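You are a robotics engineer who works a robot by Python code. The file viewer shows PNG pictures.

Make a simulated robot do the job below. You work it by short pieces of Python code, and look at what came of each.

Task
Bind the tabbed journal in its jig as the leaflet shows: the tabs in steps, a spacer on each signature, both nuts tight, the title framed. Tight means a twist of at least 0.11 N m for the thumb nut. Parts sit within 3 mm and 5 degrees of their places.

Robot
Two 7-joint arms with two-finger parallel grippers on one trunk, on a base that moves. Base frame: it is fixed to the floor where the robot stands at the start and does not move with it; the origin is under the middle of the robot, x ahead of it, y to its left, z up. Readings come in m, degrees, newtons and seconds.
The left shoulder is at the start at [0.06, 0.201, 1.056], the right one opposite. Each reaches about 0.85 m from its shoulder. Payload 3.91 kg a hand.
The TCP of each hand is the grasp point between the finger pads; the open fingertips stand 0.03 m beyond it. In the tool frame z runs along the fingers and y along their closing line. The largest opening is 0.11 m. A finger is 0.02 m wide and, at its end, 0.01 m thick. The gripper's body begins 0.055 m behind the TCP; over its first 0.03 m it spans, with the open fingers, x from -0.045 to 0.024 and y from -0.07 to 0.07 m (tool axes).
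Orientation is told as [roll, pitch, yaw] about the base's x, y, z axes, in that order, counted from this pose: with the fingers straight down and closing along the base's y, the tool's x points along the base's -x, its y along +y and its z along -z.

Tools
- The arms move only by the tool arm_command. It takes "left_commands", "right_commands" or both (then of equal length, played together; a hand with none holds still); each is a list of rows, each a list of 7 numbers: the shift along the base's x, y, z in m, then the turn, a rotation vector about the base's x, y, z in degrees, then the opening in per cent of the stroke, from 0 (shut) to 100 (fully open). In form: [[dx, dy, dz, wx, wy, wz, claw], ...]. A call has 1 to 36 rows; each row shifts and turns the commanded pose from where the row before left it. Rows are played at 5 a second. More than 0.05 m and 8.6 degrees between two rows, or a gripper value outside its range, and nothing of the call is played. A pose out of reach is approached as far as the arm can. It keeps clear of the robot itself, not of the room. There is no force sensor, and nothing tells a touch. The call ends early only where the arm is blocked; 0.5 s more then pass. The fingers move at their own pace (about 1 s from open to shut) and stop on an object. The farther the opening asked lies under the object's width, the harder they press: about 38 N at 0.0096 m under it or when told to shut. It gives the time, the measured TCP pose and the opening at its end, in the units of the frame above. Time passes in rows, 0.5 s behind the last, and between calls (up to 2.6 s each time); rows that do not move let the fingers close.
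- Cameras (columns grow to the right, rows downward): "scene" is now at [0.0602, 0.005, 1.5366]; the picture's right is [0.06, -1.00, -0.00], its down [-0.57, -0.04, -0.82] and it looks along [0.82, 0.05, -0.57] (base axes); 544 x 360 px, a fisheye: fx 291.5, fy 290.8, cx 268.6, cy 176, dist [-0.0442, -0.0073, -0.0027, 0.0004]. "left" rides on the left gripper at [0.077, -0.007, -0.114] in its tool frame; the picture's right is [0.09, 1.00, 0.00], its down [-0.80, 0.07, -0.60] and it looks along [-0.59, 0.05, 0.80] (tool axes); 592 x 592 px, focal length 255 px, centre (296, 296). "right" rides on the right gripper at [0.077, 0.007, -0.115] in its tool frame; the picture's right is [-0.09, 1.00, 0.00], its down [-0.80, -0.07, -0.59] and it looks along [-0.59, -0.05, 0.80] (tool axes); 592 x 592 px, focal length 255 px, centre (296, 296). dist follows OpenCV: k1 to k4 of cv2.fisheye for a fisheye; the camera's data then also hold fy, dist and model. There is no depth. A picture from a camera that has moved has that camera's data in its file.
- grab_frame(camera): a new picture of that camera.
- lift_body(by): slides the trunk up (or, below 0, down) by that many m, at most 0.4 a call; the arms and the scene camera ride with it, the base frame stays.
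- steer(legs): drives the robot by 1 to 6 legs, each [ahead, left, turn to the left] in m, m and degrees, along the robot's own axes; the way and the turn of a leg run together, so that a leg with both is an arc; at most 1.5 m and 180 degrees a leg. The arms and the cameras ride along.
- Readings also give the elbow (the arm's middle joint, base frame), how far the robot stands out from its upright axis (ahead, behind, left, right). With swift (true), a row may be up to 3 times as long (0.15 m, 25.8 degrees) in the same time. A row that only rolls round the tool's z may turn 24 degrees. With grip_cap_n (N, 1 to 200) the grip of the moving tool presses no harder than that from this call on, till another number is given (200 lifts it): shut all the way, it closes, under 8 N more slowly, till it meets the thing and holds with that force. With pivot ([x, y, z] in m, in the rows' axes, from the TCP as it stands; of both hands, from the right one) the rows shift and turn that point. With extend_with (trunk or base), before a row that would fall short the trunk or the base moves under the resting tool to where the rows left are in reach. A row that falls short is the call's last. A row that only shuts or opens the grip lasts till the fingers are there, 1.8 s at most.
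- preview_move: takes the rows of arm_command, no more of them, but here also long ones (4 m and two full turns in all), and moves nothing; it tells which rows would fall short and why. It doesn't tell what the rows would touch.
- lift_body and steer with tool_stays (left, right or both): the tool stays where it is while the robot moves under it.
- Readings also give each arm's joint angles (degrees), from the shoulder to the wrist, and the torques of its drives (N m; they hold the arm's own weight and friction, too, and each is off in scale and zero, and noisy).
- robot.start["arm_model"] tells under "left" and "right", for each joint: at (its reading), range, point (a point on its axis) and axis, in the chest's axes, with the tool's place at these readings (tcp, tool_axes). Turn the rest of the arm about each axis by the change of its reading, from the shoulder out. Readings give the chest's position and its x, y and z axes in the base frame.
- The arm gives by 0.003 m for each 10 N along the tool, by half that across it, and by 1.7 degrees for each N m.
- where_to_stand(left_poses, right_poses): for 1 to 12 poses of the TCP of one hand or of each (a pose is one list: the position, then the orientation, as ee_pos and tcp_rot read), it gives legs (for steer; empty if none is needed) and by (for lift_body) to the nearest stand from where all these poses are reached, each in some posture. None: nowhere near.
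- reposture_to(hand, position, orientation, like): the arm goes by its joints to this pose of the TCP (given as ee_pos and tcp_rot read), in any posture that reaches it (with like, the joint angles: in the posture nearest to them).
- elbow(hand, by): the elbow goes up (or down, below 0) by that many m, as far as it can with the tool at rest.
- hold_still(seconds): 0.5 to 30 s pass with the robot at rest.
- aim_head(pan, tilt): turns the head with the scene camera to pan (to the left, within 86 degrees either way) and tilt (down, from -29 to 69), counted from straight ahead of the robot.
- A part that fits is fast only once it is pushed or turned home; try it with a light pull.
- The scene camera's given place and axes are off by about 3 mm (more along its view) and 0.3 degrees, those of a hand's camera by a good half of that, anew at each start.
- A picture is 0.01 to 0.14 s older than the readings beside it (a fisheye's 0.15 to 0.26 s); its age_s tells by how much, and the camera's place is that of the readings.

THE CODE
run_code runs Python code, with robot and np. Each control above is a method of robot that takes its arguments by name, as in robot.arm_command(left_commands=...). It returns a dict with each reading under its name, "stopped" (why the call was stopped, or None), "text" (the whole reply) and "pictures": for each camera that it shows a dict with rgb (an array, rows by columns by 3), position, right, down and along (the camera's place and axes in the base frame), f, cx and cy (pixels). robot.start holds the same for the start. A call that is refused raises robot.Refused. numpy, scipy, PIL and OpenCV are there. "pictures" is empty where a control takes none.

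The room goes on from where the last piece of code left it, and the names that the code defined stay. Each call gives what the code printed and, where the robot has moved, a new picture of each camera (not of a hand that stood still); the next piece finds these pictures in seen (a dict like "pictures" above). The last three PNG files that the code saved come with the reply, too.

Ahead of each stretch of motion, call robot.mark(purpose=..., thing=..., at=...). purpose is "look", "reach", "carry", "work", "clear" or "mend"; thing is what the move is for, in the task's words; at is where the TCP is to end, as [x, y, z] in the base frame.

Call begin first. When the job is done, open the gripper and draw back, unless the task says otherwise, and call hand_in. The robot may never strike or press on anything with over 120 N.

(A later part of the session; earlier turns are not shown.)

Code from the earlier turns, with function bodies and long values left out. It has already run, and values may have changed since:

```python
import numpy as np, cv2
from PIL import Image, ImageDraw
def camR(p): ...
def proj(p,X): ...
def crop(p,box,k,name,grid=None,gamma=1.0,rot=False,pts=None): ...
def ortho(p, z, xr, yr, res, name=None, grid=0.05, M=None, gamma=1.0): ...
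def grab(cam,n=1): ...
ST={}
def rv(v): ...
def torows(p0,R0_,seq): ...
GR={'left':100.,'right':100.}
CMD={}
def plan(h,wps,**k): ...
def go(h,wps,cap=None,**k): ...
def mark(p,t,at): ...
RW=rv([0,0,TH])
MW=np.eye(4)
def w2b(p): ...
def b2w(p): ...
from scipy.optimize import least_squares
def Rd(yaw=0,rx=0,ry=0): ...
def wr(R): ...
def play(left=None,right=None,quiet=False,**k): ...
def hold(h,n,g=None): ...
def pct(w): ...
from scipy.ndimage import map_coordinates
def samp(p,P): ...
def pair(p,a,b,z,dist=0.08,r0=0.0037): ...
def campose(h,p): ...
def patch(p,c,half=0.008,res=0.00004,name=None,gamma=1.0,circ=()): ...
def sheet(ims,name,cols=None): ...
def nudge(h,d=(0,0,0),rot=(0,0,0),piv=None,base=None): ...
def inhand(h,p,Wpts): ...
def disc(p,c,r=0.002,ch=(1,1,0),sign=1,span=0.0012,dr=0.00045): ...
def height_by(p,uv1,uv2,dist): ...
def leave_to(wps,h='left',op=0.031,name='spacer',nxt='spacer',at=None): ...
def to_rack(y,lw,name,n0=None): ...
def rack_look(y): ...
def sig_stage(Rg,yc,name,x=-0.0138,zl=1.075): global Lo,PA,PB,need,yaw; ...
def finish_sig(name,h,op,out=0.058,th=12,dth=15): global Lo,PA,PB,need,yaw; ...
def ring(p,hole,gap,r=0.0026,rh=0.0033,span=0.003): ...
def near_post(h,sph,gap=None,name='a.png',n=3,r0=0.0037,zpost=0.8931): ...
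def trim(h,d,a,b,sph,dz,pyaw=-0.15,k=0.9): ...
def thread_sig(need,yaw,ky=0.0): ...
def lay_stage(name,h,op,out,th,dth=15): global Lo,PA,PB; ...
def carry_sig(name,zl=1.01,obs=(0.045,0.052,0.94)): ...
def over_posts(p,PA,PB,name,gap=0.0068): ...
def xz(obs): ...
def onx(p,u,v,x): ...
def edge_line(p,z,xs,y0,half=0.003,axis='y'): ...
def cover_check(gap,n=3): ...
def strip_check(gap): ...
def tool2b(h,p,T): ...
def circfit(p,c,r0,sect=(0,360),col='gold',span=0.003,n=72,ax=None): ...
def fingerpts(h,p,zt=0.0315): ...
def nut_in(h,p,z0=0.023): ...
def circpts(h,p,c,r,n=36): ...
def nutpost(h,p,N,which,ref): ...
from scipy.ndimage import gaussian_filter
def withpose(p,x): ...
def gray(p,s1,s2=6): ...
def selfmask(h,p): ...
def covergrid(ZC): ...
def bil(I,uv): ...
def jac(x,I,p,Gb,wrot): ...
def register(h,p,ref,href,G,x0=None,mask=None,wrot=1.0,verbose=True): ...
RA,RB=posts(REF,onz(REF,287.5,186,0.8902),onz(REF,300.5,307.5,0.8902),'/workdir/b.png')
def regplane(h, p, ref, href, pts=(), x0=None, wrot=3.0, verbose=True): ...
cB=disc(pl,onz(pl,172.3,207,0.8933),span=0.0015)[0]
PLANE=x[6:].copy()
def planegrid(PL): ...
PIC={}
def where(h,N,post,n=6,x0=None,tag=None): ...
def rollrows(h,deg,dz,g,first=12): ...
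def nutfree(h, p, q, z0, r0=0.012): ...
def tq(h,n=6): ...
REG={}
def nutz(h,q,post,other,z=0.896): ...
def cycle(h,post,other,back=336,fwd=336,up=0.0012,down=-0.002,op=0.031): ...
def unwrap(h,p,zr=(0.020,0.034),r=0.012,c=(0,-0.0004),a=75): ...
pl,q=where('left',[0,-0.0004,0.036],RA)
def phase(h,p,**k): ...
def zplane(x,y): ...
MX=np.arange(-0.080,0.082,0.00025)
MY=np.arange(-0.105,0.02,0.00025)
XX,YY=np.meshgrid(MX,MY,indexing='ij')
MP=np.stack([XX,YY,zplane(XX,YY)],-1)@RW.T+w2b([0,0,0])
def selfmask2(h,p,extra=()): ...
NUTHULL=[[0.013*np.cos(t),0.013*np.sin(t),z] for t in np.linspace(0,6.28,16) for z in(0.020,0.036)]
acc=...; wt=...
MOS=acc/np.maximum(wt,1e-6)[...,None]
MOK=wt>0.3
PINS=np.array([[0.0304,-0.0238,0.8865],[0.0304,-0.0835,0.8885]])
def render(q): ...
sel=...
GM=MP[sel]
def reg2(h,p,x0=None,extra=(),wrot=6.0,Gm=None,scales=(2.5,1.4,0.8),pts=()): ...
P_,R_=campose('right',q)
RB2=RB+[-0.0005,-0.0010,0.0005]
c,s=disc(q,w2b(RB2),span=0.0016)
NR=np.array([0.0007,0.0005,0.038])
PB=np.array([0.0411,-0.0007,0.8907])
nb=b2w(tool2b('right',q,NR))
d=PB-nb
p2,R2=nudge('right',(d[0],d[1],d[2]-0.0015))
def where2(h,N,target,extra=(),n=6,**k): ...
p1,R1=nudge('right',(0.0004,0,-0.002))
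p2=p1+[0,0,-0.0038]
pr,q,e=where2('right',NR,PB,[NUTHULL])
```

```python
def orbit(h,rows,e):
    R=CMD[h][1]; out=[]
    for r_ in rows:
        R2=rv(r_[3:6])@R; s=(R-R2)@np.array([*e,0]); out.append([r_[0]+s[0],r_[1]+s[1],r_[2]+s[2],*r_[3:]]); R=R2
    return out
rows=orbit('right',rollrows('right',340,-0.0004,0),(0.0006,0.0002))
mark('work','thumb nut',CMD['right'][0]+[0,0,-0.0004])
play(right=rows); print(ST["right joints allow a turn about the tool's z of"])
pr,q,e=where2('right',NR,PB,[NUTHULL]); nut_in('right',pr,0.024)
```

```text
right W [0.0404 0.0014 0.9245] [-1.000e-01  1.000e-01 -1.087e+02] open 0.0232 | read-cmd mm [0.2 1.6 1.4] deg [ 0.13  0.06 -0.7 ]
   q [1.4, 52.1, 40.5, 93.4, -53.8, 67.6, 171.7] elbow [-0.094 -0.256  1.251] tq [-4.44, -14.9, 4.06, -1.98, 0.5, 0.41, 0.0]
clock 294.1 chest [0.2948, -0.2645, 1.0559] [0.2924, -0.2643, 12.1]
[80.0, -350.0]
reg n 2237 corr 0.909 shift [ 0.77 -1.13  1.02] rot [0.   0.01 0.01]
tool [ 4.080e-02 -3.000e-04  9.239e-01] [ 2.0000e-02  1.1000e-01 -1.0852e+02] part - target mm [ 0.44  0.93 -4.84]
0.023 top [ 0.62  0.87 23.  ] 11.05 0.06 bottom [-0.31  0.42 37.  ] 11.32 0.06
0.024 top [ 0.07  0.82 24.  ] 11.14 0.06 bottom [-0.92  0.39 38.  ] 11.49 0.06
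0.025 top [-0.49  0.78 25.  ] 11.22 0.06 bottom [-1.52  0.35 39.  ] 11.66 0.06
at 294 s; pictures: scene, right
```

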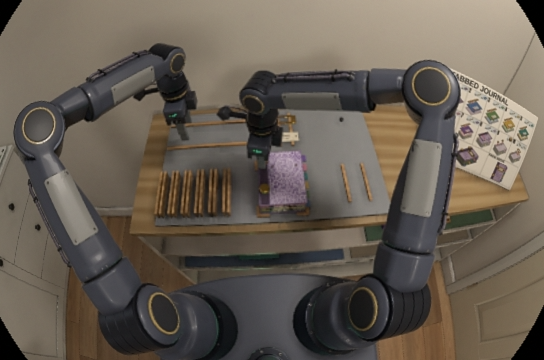

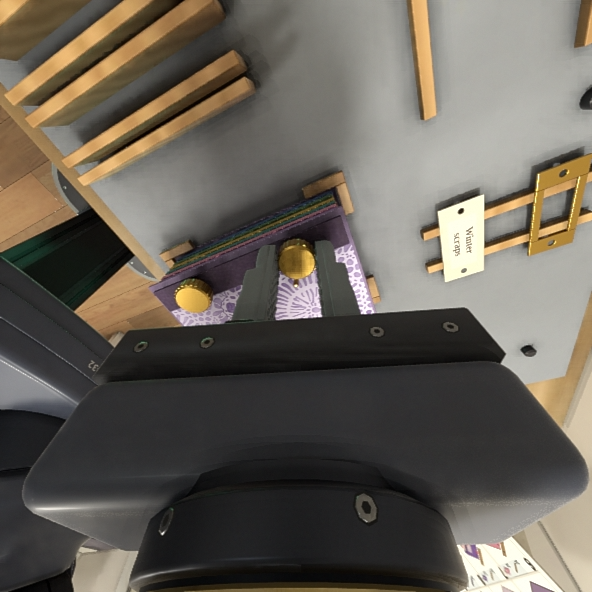

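```python
def cycle2(h,back,fwd,up=0.001,down=-0.0015,op=0.031,cap=14):
    g=pct(op); mark('work','thumb nut',CMD[h][0]+[0,0,up+down])
    play(**{h:hold(h,1,g)+rollrows(h,-back,up,g)},quiet=True); print('open  tq',ST[h+'_joint torques'],'q7',ST[h+'_joint angles'][6],'z',ST[h+'_ee_pos'][2])
    p,q,e=where2(h,[0,0.0004,0.038],PB,[NUTHULL]); nut_in(h,p,0.025)
    a=crop(p,(260,225,335,300),8,None,grid=10,gamma=0.8)
    if np.hypot(*e[:2])>0.002: print('off centre'); a.save('/workdir/a.png'); return
    play(**{h:hold(h,1,0)+rollrows(h,fwd,down,0)},grip_cap_n=cap); print(ST[h+" joints allow a turn about the tool's z of"])
    p,q,e=where2(h,[0,0.0004,0.038],PB,[NUTHULL]); nut_in(h,p,0.025)
    b=crop(p,(260,225,335,300),8,None,grid=10,gamma=0.8); sheet([a,b],'/workdir/a.png',2)
cycle2('right',340,365)
```

```text
open  tq [-5.27, -16.56, 6.66, -1.45, 0.11, 0.09, 0.0] q7 -157.6 z 0.9244
reg n 3685 corr 0.928 shift [-0.06 -3.13 -0.44] rot [-0.01  0.01 -0.  ]
tool [ 0.0391 -0.0011  0.9231] [-7.0000e-02 -2.9000e-01 -1.2841e+02] part - target mm [-1.83 -0.81 -5.58]
0.024 top [ 2.23  1.46 24.  ] 11.76 0.06 bottom [ 1.43  1.   38.  ] 10.69 0.08
0.025 top [ 1.69  1.43 25.  ] 11.84 0.06 bottom [ 0.85  0.98 39.  ] 10.85 0.08
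0.026 top [ 1.14  1.39 26.  ] 11.92 0.06 bottom [ 0.21  0.98 40.  ] 11.06 0.09
off centre
at 298 s; pictures: scene, right, a.png
```

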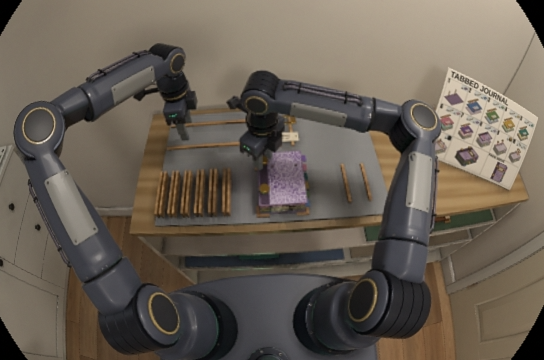

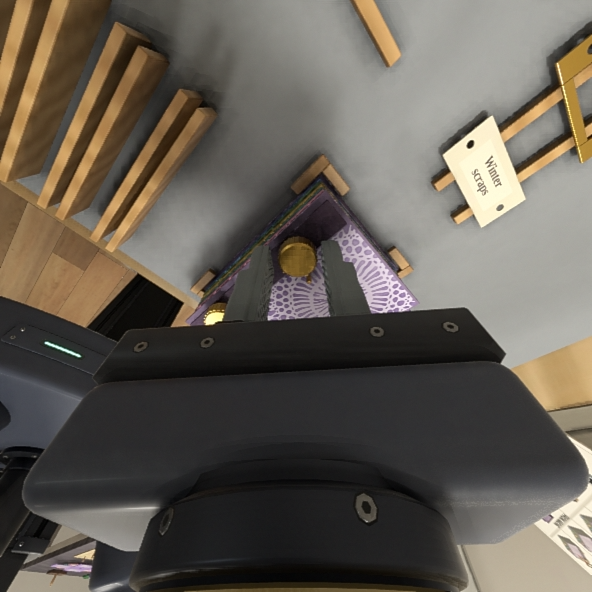

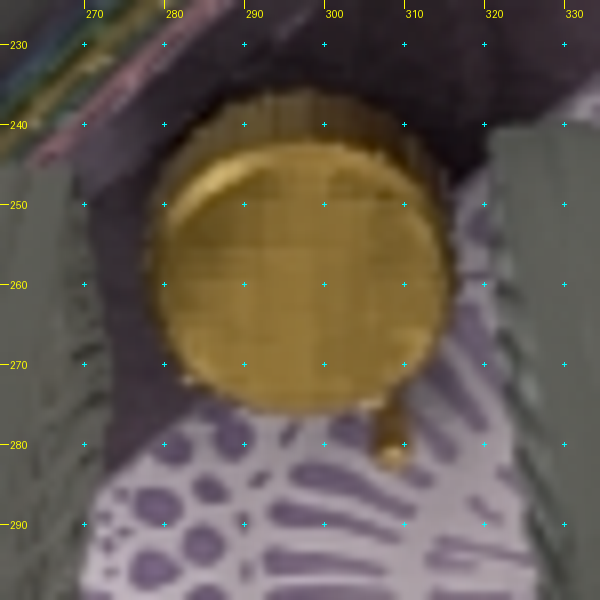

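```python
h='right'; p1,R1=nudge(h,(0.0014,0.0007,0))
mark('work','thumb nut',p1+[0,0,-0.0015])
rows=torows(*CMD[h],[(p1,R1,GR[h])])+hold(h,1,0)+rollrows(h,365,-0.0015,0)
play(right=rows,grip_cap_n=14); print(ST[h+" joints allow a turn about the tool's z of"])
pr,q,e=where2(h,[0,0.0004,0.038],PB,[NUTHULL]); nut_in(h,pr,0.025)
```

```text
right W [0.0417 0.0022 0.9239] [-1.000e-01 -1.000e-01 -1.336e+02] open 0.023 | read-cmd mm [0.1 1.6 1.3] deg [-0.    0.14 -0.6 ]
   q [-28.2, 44.7, -4.0, 93.2, -19.4, 52.5, 173.2] elbow [-0.151 -0.155  1.322] tq [-4.19, -15.37, 1.28, -4.5, -0.24, 0.2, 0.04]
clock 303.9 chest [0.2946, -0.2644, 1.0552] [0.2923, -0.2643, 12.1]
[60.0, -360.0]
reg n 4870 corr 0.935 shift [-0.23 -1.61  0.55] rot [-0.08  0.05  0.21]
tool [ 4.07e-02 -3.00e-04  9.22e-01] [-1.3000e-01 -6.0000e-02 -1.3351e+02] part - target mm [-0.17  0.11 -6.66]
0.024 top [ 0.21  0.82 24.  ] 11.54 0.05 bottom [-0.85  0.6  38.  ] 11.11 0.07
0.025 top [-0.35  0.77 25.  ] 11.62 0.05 bottom [-1.4   0.55 39.  ] 11.23 0.06
0.026 top [-0.9   0.73 26.  ] 11.7 0.05 bottom [-1.94  0.49 40.  ] 11.34 0.06
at 304 s; pictures: scene, right
```

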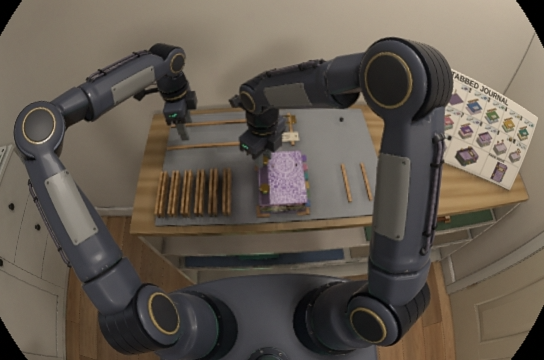

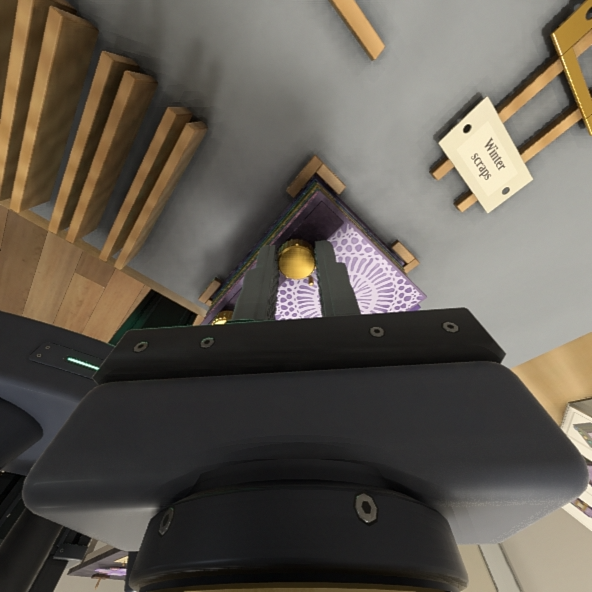

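```python
cycle2('right',365,365,up=0.001,down=-0.0013)
```

```text
open  tq [-5.21, -15.34, 5.75, -2.04, 0.05, -0.02, -0.06] q7 -161.1 z 0.9258
reg n 3397 corr 0.935 shift [-1.13 -0.99  0.08] rot [-0.01  0.07  0.03]
tool [ 4.04e-02 -3.00e-04  9.24e-01] [-1.4000e-01 -1.1000e-01 -1.2821e+02] part - target mm [-0.48  0.14 -4.67]
0.024 top [ 2.41  0.99 24.  ] 12.21 0.08 bottom [ 0.23  0.83 38.  ] 11.13 0.05
0.025 top [ 1.88  0.95 25.  ] 12.3 0.08 bottom [-0.36  0.79 39.  ] 11.28 0.05
0.026 top [ 1.34  0.91 26.  ] 12.39 0.08 bottom [-0.94  0.74 40.  ] 11.42 0.05
right W [0.0408 0.0029 0.9242] [ 2.000e-01  1.000e-01 -1.335e+02] open 0.0231 | read-cmd mm [-0.8  2.3  1.9] deg [-0.06 -0.21 -0.5 ]
   q [-32.5, 45.2, -9.9, 93.3, -14.4, 51.3, 169.4] elbow [-0.159 -0.142  1.323] tq [-4.05, -13.92, 1.81, -4.39, 0.2, -0.09, 0.02]
clock 313.4 chest [0.2942, -0.2645, 1.056] [0.2923, -0.2643, 12.1]
[60.0, -360.0]
reg n 4896 corr 0.934 shift [ 0.55 -1.52  0.71] rot [-0.04  0.05  0.08]
tool [4.060e-02 2.000e-04 9.226e-01] [ 1.000e-01 -1.000e-02 -1.334e+02] part - target mm [-0.15  0.58 -6.13]
0.024 top [ 1.17  0.91 24.  ] 11.37 0.08 bottom [ 0.27  0.4  38.  ] 10.98 0.03
0.025 top [ 0.62  0.87 25.  ] 11.45 0.08 bottom [-0.28  0.36 39.  ] 11.1 0.03
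0.026 top [ 0.08  0.83 26.  ] 11.53 0.08 bottom [-0.82  0.32 40.  ] 11.21 0.03
at 313 s; pictures: scene, a.png
```

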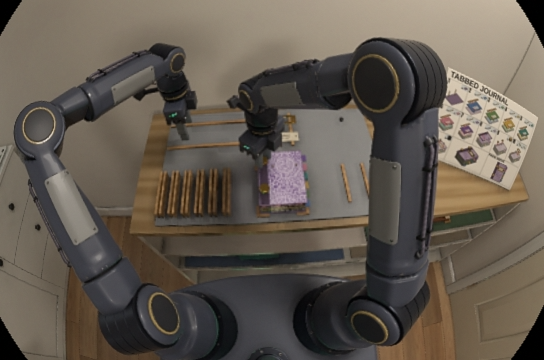

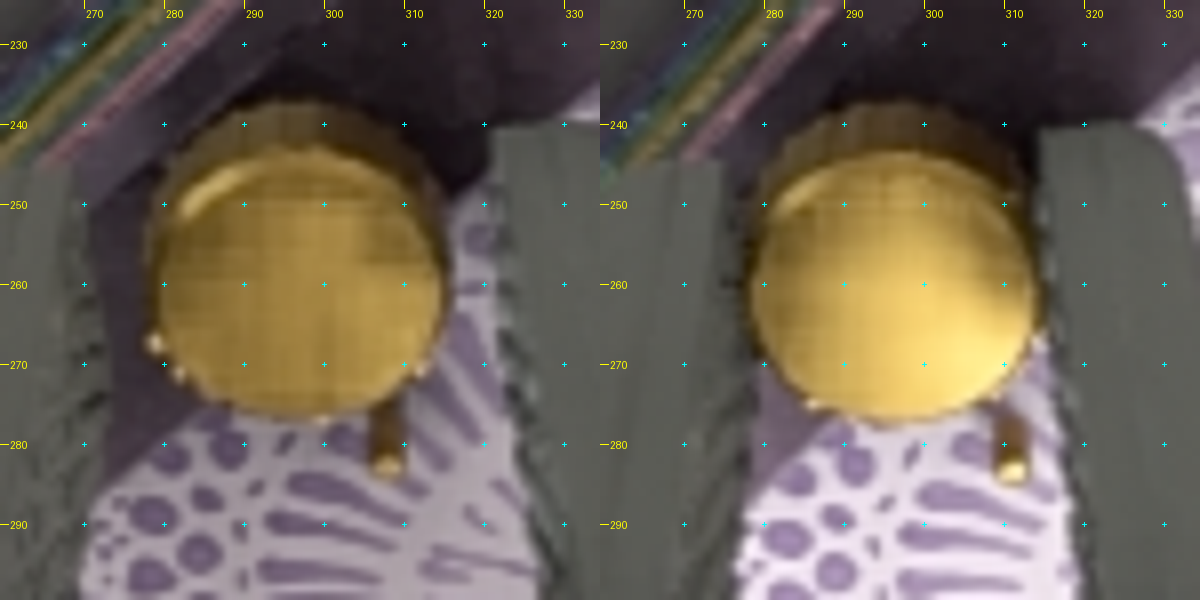

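```python
cycle2('right',365,365,up=0.0007,down=-0.0012,cap=26)
```

```text
open  tq [-4.66, -15.78, 5.94, -2.83, 0.12, 0.06, -0.01] q7 -162.2 z 0.9229
reg n 3353 corr 0.933 shift [-0.26 -1.34  1.19] rot [-0.02  0.01 -0.02]
tool [ 4.030e-02 -5.000e-04  9.222e-01] [ 7.0000e-02 -2.1000e-01 -1.2825e+02] part - target mm [-0.5  -0.23 -6.49]
0.024 top [ 2.14  0.83 24.  ] 12.02 0.05 bottom [ 0.09  0.54 38.  ] 11.28 0.05
0.025 top [ 1.59  0.79 25.  ] 12.1 0.05 bottom [-0.46  0.49 39.  ] 11.4 0.05
0.026 top [ 1.05  0.75 26.  ] 12.19 0.06 bottom [-1.02  0.45 40.  ] 11.52 0.05
right W [0.0402 0.001  0.9238] [-1.000e-01  1.000e-01 -1.334e+02] open 0.0229 | read-cmd mm [-1.4  0.5  2. ] deg [ 0.14  0.   -0.4 ]
   q [-35.2, 45.6, -14.3, 93.2, -10.2, 50.7, 165.9] elbow [-0.164 -0.131  1.325] tq [-3.89, -13.25, 0.39, -4.12, 0.13, -0.14, 0.12]
clock 322.0 chest [0.2944, -0.2641, 1.0564] [0.2923, -0.2643, 12.1]
[60.0, -360.0]
reg n 4781 corr 0.935 shift [-0.21 -1.5  -0.32] rot [-0.02  0.05  0.22]
tool [ 4.060e-02 -5.000e-04  9.215e-01] [-1.7000e-01  9.0000e-02 -1.3316e+02] part - target mm [-0.27  0.05 -7.24]
0.024 top [ 1.44  1.05 24.  ] 11.55 0.1 bottom [ 0.39  0.29 38.  ] 11.03 0.05
0.025 top [ 0.89  1.01 25.  ] 11.63 0.11 bottom [-0.17  0.25 39.  ] 11.15 0.05
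0.026 top [ 0.34  0.97 26.  ] 11.71 0.11 bottom [-0.73  0.21 40.  ] 11.28 0.05
at 322 s; pictures: scene, a.png
```

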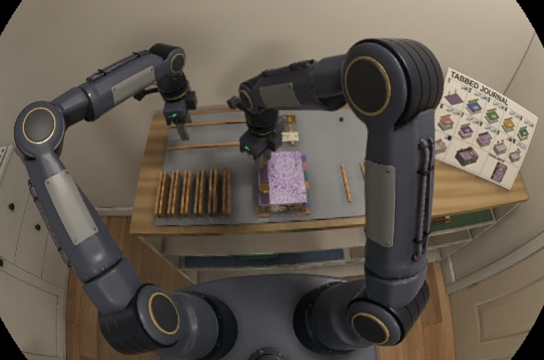

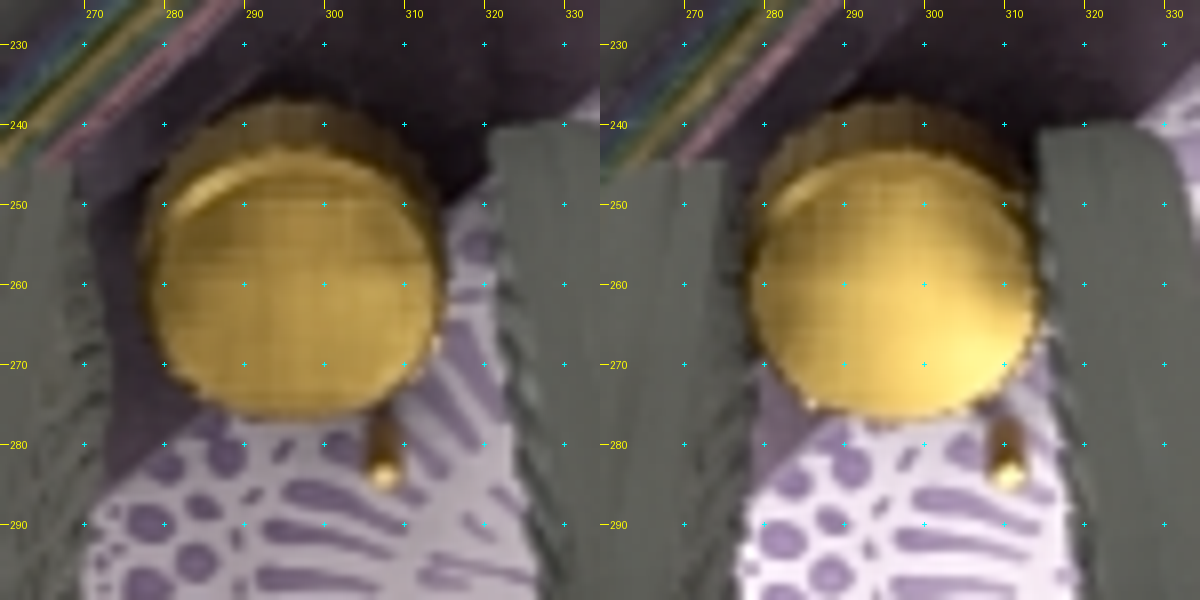

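```python
h='right'; mark('work','thumb nut',CMD[h][0]); ax=CMD[h][1][:,2]
play(right=hold(h,2,0)+[[0,0,0,*map(float,ax*s),0] for s in(4,6)],grip_cap_n=200)
pr,q,e=where2(h,[0,0.0004,0.038],PB,[NUTHULL])
o=[phase('right',PIC[k],zr=(0.024,0.038),c=(0.0004,0.0006)) for k in list(PIC)[-2:]]; print([x[1:] for x in o])
Image.fromarray(np.concatenate([x[0] for x in o]).astype(np.uint8)).resize((1200,280),Image.BICUBIC).save('/workdir/a.png')
```

```text
right W [0.0404 0.0012 0.9237] [-1.000e-01 -3.000e-01 -1.431e+02] open 0.023 | read-cmd mm [-1.2  0.7  1.9] deg [-0.1  0.3 -0.1]
   q [-40.3, 47.0, -21.6, 93.1, -3.4, 50.5, 170.5] elbow [-0.176 -0.111  1.327] tq [-3.17, -14.07, 0.43, -4.27, 0.25, -0.08, 0.14]
clock 323.2 chest [0.2947, -0.2642, 1.0566] [0.2923, -0.2643, 12.1]
reg n 6886 corr 0.939 shift [ 0.58 -0.58  0.17] rot [-0.22  0.04  0.19]
tool [ 4.070e-02 -1.000e-04  9.213e-01] [ 2.0000e-02 -3.5000e-01 -1.4284e+02] part - target mm [-0.36  0.14 -7.4 ]
[(279, np.float64(5.8)), (817, np.float64(4.6))]
at 323 s; pictures: scene, right, a.png
```

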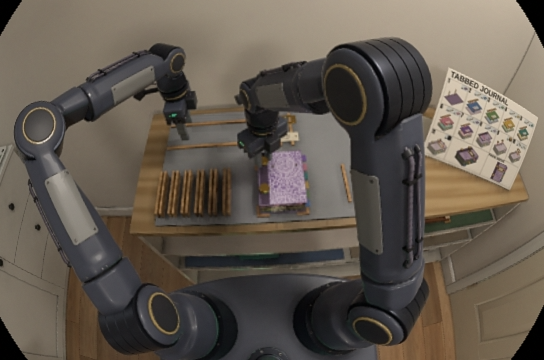

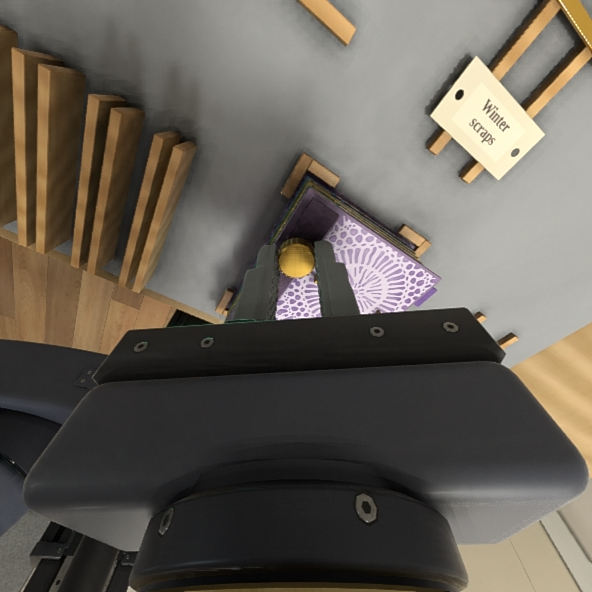

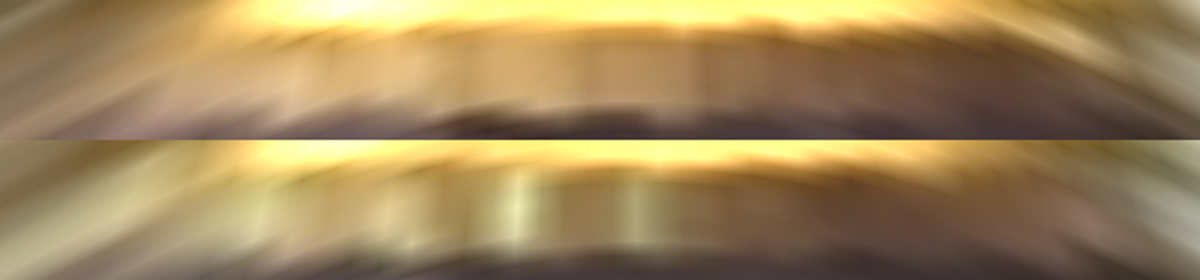

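```python
mark('work','thumb nut',CMD[h][0]); ax=CMD[h][1][:,2]
play(right=[[0,0,0,*map(float,ax*s),0] for s in(7,8,7)]); print(ST[h+" joints allow a turn about the tool's z of"])
pr,q,e=where2(h,[0,0.0004,0.038],PB,[NUTHULL])
o=[phase('right',PIC[k],zr=(0.024,0.038),c=(0.0004,0.0006)) for k in list(PIC)[-3:]]; print([x[1:] for x in o])
Image.fromarray(np.concatenate([x[0] for x in o]).astype(np.uint8)).resize((1200,420),Image.BICUBIC).save('/workdir/a.png')
```

```text
right W [4.08e-02 8.00e-04 9.23e-01] [-3.000e-01  1.000e-01 -1.653e+02] open 0.0228 | read-cmd mm [-0.8  0.3  1.2] deg [ 0.32 -0.02 -0.3 ]
   q [-55.8, 54.9, -46.4, 93.8, 22.9, 52.4, 172.6] elbow [-0.209 -0.032  1.315] tq [-3.4, -12.98, -2.28, -4.35, -0.01, -0.05, 0.21]
clock 324.2 chest [0.2939, -0.2637, 1.0549] [0.2923, -0.2643, 12.1]
[30.0, -360.0]
reg n 11636 corr 0.970 shift [-0.07 -2.06  0.37] rot [-0.26  0.21  0.24]
tool [ 3.94e-02 -4.00e-04  9.21e-01] [-6.0000e-02 -1.0000e-01 -1.6489e+02] part - target mm [-1.62 -0.06 -7.72]
[(279, np.float64(5.8)), (817, np.float64(4.6)), (425, np.float64(1.1))]
at 324 s; pictures: scene, right, a.png
```

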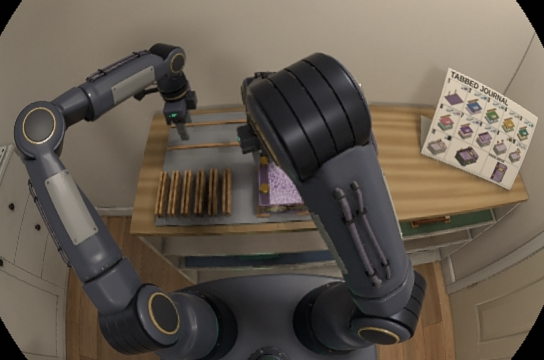

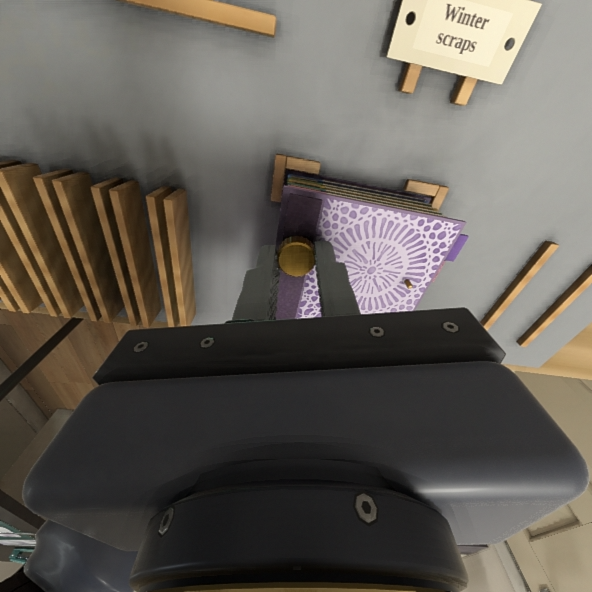

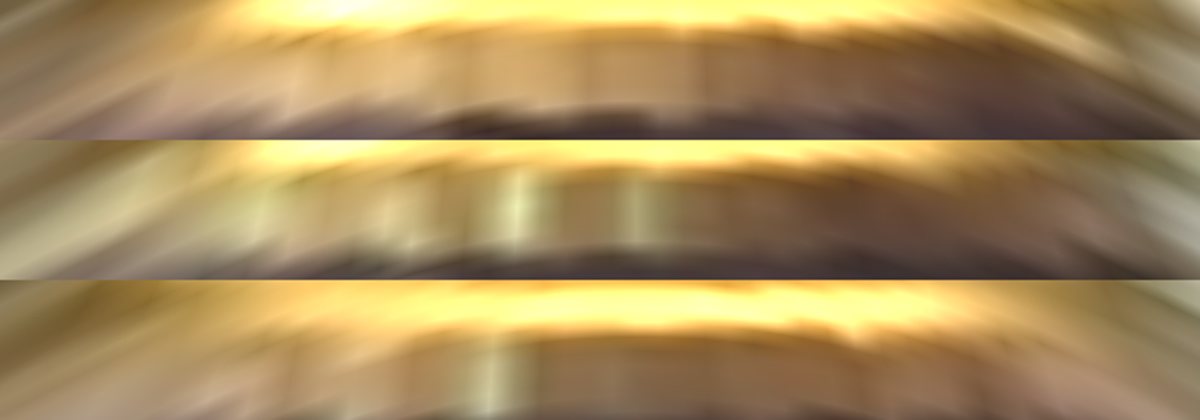

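```python
mark('work','thumb nut',CMD[h][0]); ax=CMD[h][1][:,2]
play(right=[[0.0004,0,0,*map(float,ax*8),0]]); print(ST[h+" joints allow a turn about the tool's z of"])
pr,q,e=where2(h,[0,0.0004,0.038],PB,[NUTHULL])
o=[phase('right',PIC[k],zr=(0.024,0.038),c=(0.0012,0.0006)) for k in list(PIC)[-3:]]; print([x[1:] for x in o])
Image.fromarray(np.concatenate([x[0] for x in o]).astype(np.uint8)).resize((1200,420),Image.BICUBIC).save('/workdir/a.png')
crop(pr,(250,150,490,325),5,'/workdir/b.png',gamma=0.7)
```

```text
right W [0.0409 0.001  0.9228] [-1.00e-01 -4.00e-01 -1.73e+02] open 0.0229 | read-cmd mm [-1.1  0.5  1. ] deg [ 0.05  0.41 -0.  ]
   q [-60.6, 60.2, -55.8, 93.2, 33.4, 56.7, 172.8] elbow [-2.200e-01 -1.000e-03  1.304e+00] tq [-3.05, -12.86, -3.65, -4.5, 0.09, -0.39, 0.28]
clock 324.9 chest [0.2928, -0.264, 1.0571] [0.2923, -0.2643, 12.1]
[20.0, -360.0]
reg n 14046 corr 0.977 shift [ 0.07 -1.7   0.9 ] rot [-0.22  0.23  0.27]
tool [ 3.950e-02 -1.000e-04  9.208e-01] [ 3.0000e-02 -6.5000e-01 -1.7261e+02] part - target mm [-1.94  0.09 -7.89]
[(684, np.float64(5.7)), (437, np.float64(1.3)), (328, np.float64(6.6))]
at 325 s; pictures: scene, right, a.png, b.png
```

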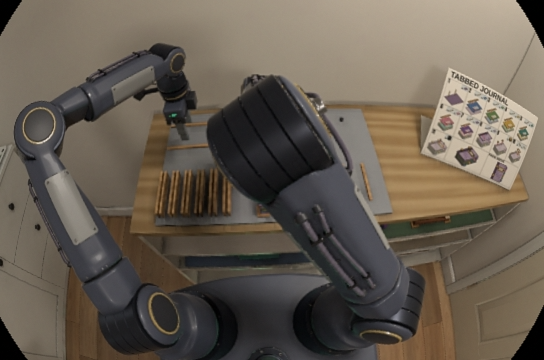

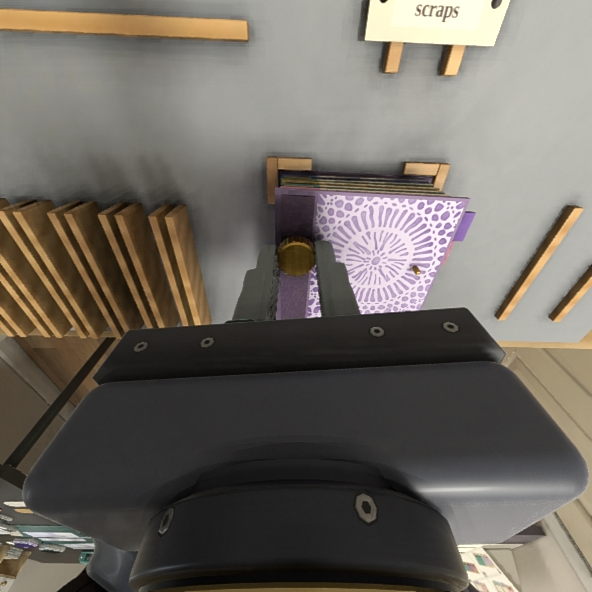

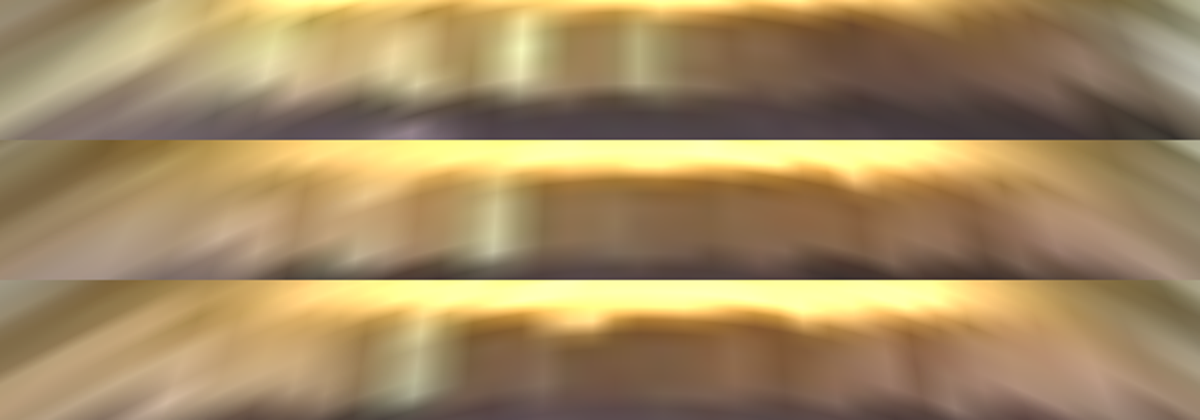

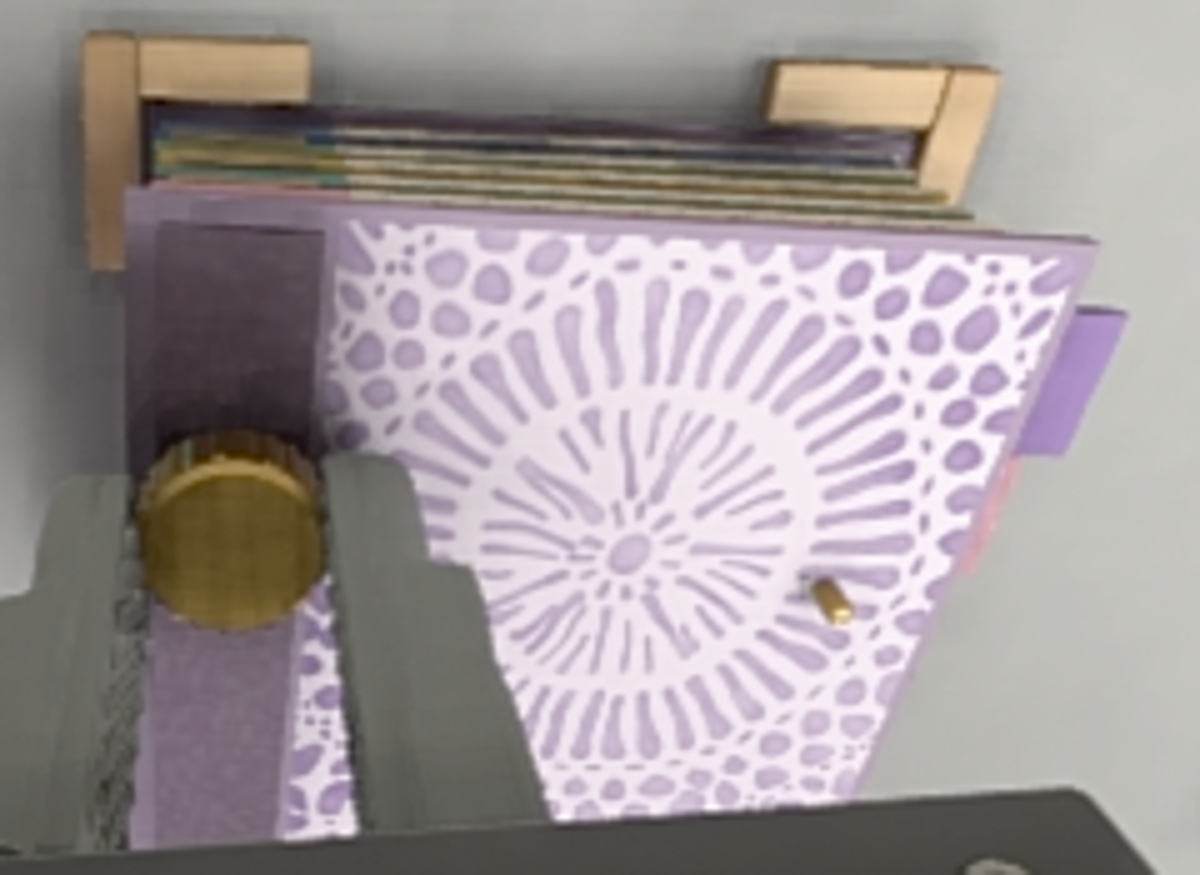

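```python
print(list(REG.keys())[-12:])
for k in(288.0,289.8,294.1,303.9,323.2,324.2):
    if k not in REG: continue
    print(k)
    try: pair(REG[k],[0.1665,-0.0413],[0.1665,-0.1013],0.834,dist=0.06,r0=0.0025)
    except Exception as e: print('card',e)
q1=REG[294.1]; q2=PIC['r_hover']
for q_ in(q1,q2):
    try: pair(q_,[0.237,-0.042],[0.237,-0.102],0.835,dist=0.06,r0=0.0025)
    except Exception as e: print('frame',e)
a=ortho(q2,0.835,(0.135,0.27),(-0.125,-0.02),0.00015,None,0.01,M=MW); b=ortho(q1,0.835,(0.135,0.27),(-0.125,-0.02),0.00015,None,0.01,M=MW)
sheet([a,b],'/workdir/a.png',2)
```

```text
[289.8, 290.5, 294.1, 298.4, 303.9, 308.4, 313.4, 317.6, 322.0, 323.2, 324.2, 324.9]
289.8
holes [ 0.1659 -0.0416  0.834 ] [ 0.1662 -0.1016  0.834 ] mid [ 0.166  -0.0716  0.834 ] yaw -89.70 dia 4.72 5.14 res 0.03 0.03
294.1
holes [ 0.1667 -0.0428  0.8346] [ 0.1665 -0.1028  0.8346] mid [ 0.1666 -0.0728  0.8346] yaw -90.15 dia 4.63 5.10 res 0.04 0.05
303.9
holes [ 0.1662 -0.042   0.8338] [ 0.1664 -0.102   0.8338] mid [ 0.1663 -0.072   0.8338] yaw -89.83 dia 4.85 5.28 res 0.02 0.04
323.2
holes [ 0.1659 -0.0419  0.8342] [ 0.1662 -0.1019  0.8342] mid [ 0.166  -0.0719  0.8342] yaw -89.76 dia 4.95 5.25 res 0.02 0.03
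324.2
holes [ 0.1657 -0.0418  0.8339] [ 0.166  -0.1018  0.8339] mid [ 0.1658 -0.0718  0.8339] yaw -89.72 dia 5.02 5.21 res 0.02 0.01
holes [ 0.2366 -0.0429  0.8353] [ 0.2366 -0.1029  0.8353] mid [ 0.2366 -0.0729  0.8353] yaw -90.06 dia 5.29 5.71 res 0.06 0.11
holes [ 0.2369 -0.0413  0.8332] [ 0.2371 -0.1013  0.8332] mid [ 0.237  -0.0713  0.8332] yaw -89.82 dia 5.35 5.52 res 0.07 0.05
at 325 s; pictures: a.png
```

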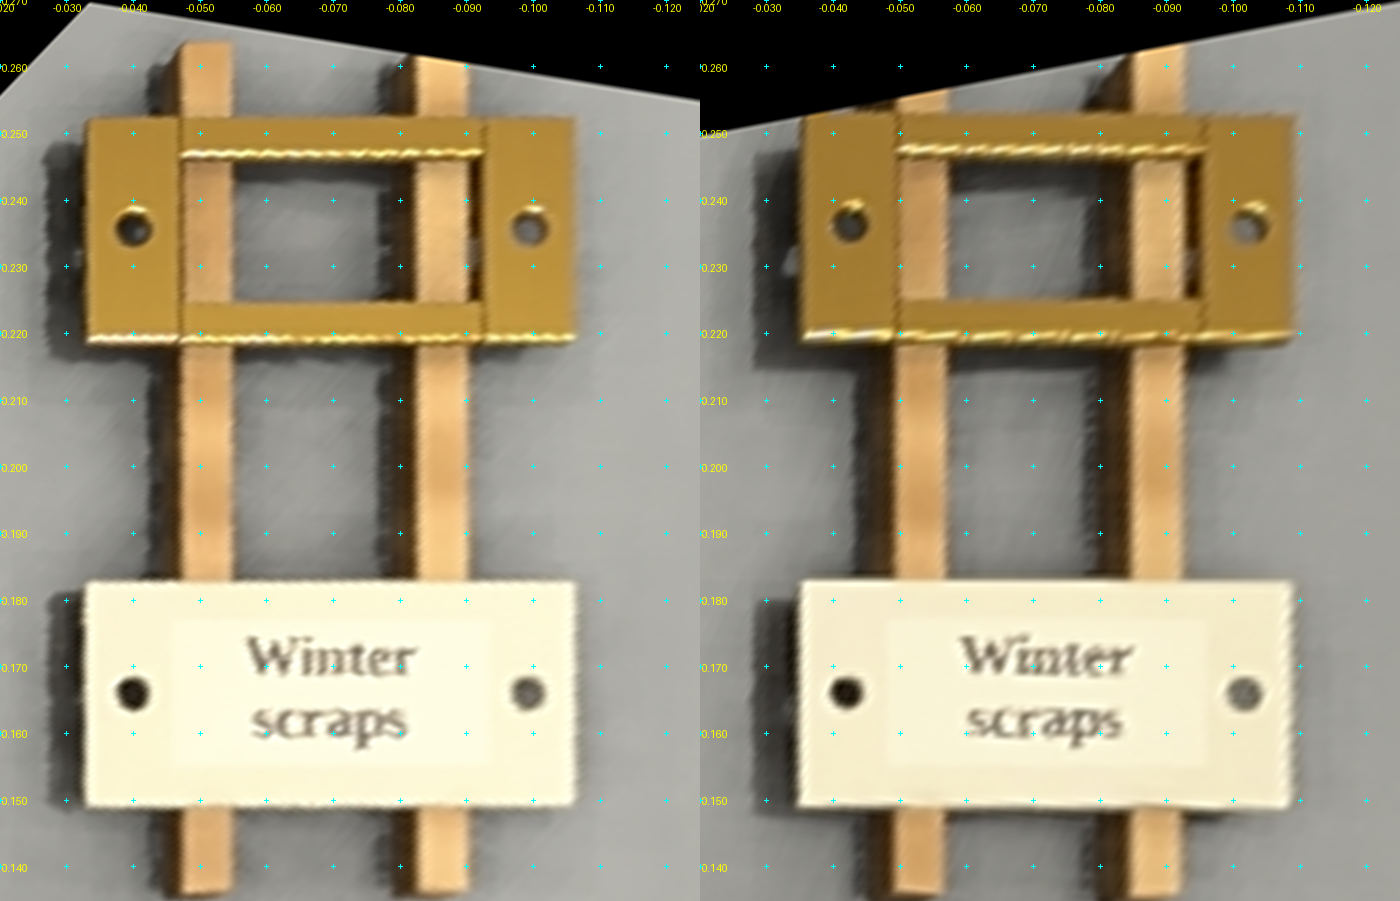

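```python
h='right'; p0,Rr0=CMD[h]; print(wr(Rr0))
waitR=w2b([0.215,-0.275,0.96])
mark('clear','thumb nut',waitR)
play(right=[[0,0,0.0006,0,0,0,pct(0.029)]]+hold(h,1,pct(0.029)),quiet=True); print(ST['right_opening'])
p0,Rr0=CMD[h]
wrr=[(p0+[0,0,0.03],Rr0,pct(0.03),0.015),(w2b([0.05,-0.03,0.968]),Rd(-125),pct(0.035)),(w2b([0.10,-0.14,0.975]),Rd(-40),pct(0.04)),(w2b([0.17,-0.24,0.97]),Rd(45),pct(0.045)),(waitR,Rd(90),pct(0.048))]
rr=plan(h,wrr,w=18)
hov=w2b([0.1661,-0.0712,0.905])
wl=[(w2b([0.15,0.05,0.96]),Rd(-90),pct(0.05)),(w2b([0.165,-0.06,0.935]),Rd(-90),pct(0.05)),(hov,Rd(-90),pct(0.048),0.015)]
rl=plan('left',wl); print(len(rr),len(rl))
rl=hold('left',max(0,len(rr)-len(rl)+2))+rl
assert ST['right_opening']>0.027
play(left=rl[:9],right=rr[:9],quiet=True) if False else None
mark('reach','title card',hov)
play(left=rl,right=rr)
pl=grab('left',10); PIC['card_hover']=pl
ortho(pl,0.837,(0.135,0.27),(-0.125,-0.02),0.00015,'/workdir/a.png',0.01,M=MW)
cA,cB=pair(pl,[0.1661,-0.0418],[0.1661,-0.1018],0.837,dist=0.06,r0=0.0025); print(np.round(np.array(inhand('left',pl,[cA,cB]))*1000,1))
```

```text
[   0.    0. -173.]
0.0286
19 11
Traceback (most recent call last):
  File "code148", line 16, in <module>
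    play(left=rl,right=rr)
    ~~~~^^^^^^^^^^^^^^^^^^
Refused: row 4 steps farther than a row can; nothing moved
at 326 s; pictures: scene, right
```

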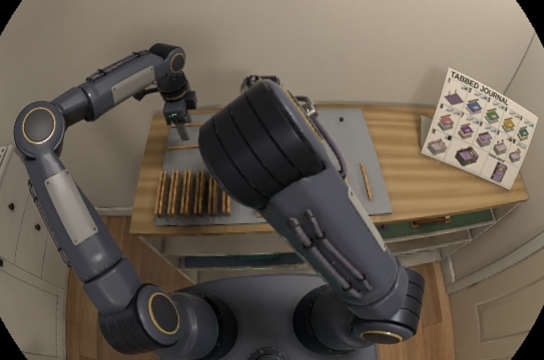

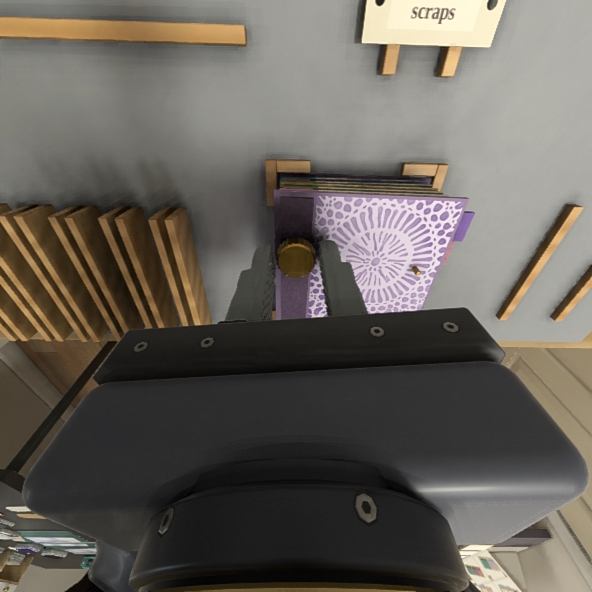

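```python
p0,Rr0=CMD['right']; waitR=w2b([0.205,-0.28,0.96])
wrr=[(p0+[0,0,0.03],Rd(-171),pct(0.03),0.015),(w2b([0.05,-0.03,0.968]),Rd(-140),pct(0.035)),(w2b([0.10,-0.14,0.975]),Rd(-90),pct(0.04)),(w2b([0.17,-0.24,0.97]),Rd(-35),pct(0.045)),(waitR,Rd(0),pct(0.048))]
rr=plan('right',wrr,w=8.3); rl=plan('left',wl); print(len(rr),len(rl))
rl=hold('left',max(0,len(rr)-len(rl)+2))+rl
n1=len(rr)-len(plan('left',wl))+2
mark('reach','title card',hov)
play(left=rl,right=rr)
pl=grab('left',10); PIC['card_hover']=pl
ortho(pl,0.837,(0.135,0.27),(-0.125,-0.02),0.00015,'/workdir/a.png',0.01,M=MW)
cA,cB=pair(pl,[0.1661,-0.0418],[0.1661,-0.1018],0.837,dist=0.06,r0=0.0025); print(np.round(np.array(inhand('left',pl,[cA,cB]))*1000,1))
```

```text
25 11
left W [ 0.1634 -0.0724  0.9059] [  0.3   0.  -89.9] open 0.0475 | read-cmd mm [-2.7 -1.2  0.9] deg [ 0.  -0.3  0.1]
   q [-18.4, 77.9, 34.8, 42.4, -52.0, 81.3, -43.9] elbow [-0.051  0.151  1.161] tq [-7.74, -18.51, 5.1, -3.06, -0.07, 0.23, 0.0]
right W [ 0.205  -0.2802  0.9616] [-0.2 -0.1 -0.4] open 0.0477 | read-cmd mm [ 0.  -0.2  1.6] deg [-0.2 -0.1 -0.4]
   q [-4.4, 52.4, -24.3, 53.2, -0.9, 73.0, -8.8] elbow [-0.093 -0.229  1.26 ] tq [-5.77, -18.89, 0.13, -6.53, 0.04, 0.04, -0.01]
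clock 332.3 chest [0.2942, -0.265, 1.0558] [0.2923, -0.2643, 12.1]
holes [ 0.1669 -0.0404  0.8371] [ 0.1669 -0.1004  0.8371] mid [ 0.1669 -0.0704  0.8371] yaw -89.96 dia 5.01 5.05 res 0.03 0.04
[[ 32.4   1.8  68.5]
 [-27.6   1.7  68.5]]
at 332 s; pictures: scene, right, left, a.png
```

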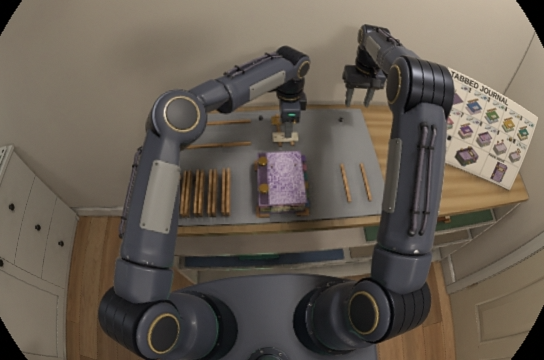

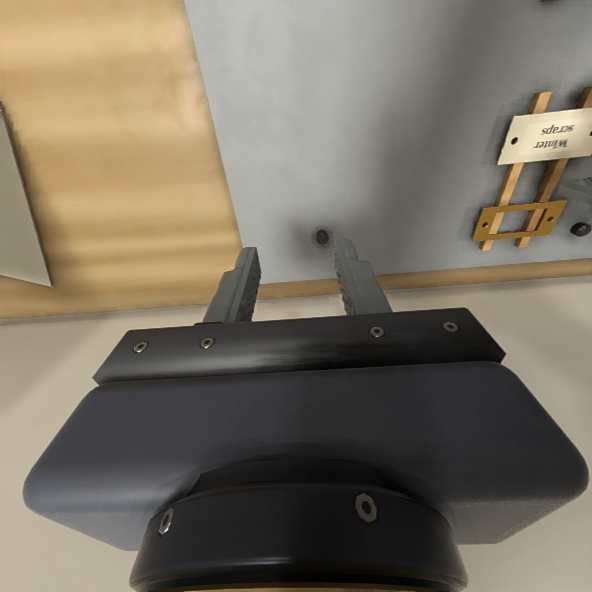

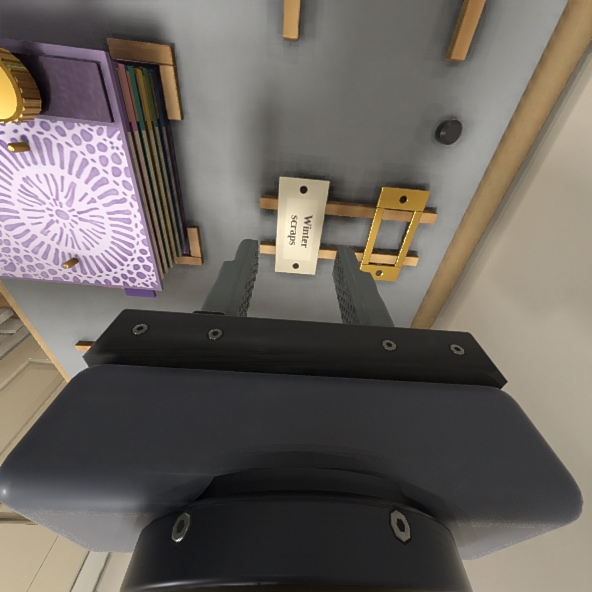

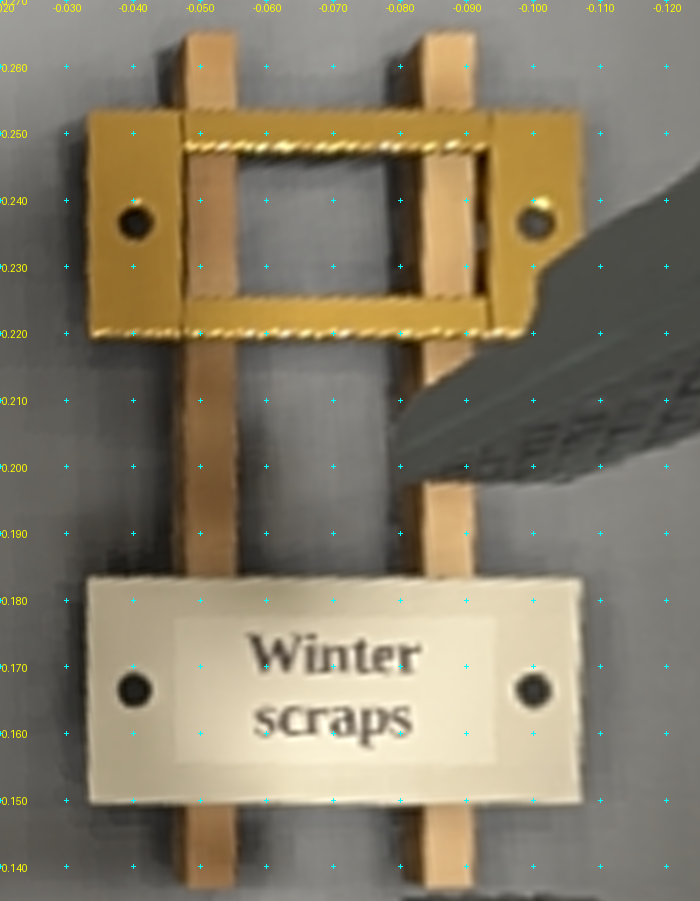

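```python
pL,RL=nudge('left',(0.0021,0.0027,-0.0412),(0,0,-0.1))
mark('reach','title card',pL)
go('left',[(pL+[0,0,0.009],RL,pct(0.045),0.015),(pL,RL,pct(0.043),0.006)])
pl=grab('left',10); PIC['card_down']=pl
cA,cB=pair(pl,cA[:2],cB[:2],0.837,dist=0.06,r0=0.0025); print(np.round(np.array(inhand('left',pl,[cA,cB]))*1000,1))
crop(pl,(230,185,370,325),7,'/workdir/a.png',grid=10,gamma=0.8)
```

```text
left W [ 0.168  -0.0694  0.8662] [ -0.1   0.  -89.9] open 0.0437 | read-cmd mm [-0.2 -0.9  2.4] deg [-0.   0.1  0.2]
   q [-17.2, 81.2, 33.3, 42.3, -52.5, 77.7, -44.3] elbow [-0.049  0.147  1.14 ] tq [-8.08, -18.74, 5.07, -3.1, -0.04, 0.32, -0.03]
clock 334.0 chest [0.2942, -0.265, 1.0558] [0.2923, -0.2643, 12.1]
holes [ 0.1662 -0.0413  0.8376] [ 0.1662 -0.1013  0.8376] mid [ 0.1662 -0.0713  0.8376] yaw -90.04 dia 5.00 5.18 res 0.07 0.04
[[ 29.1  -1.9  28.5]
 [-30.9  -2.   28.4]]
at 334 s; pictures: scene, left, a.png
```

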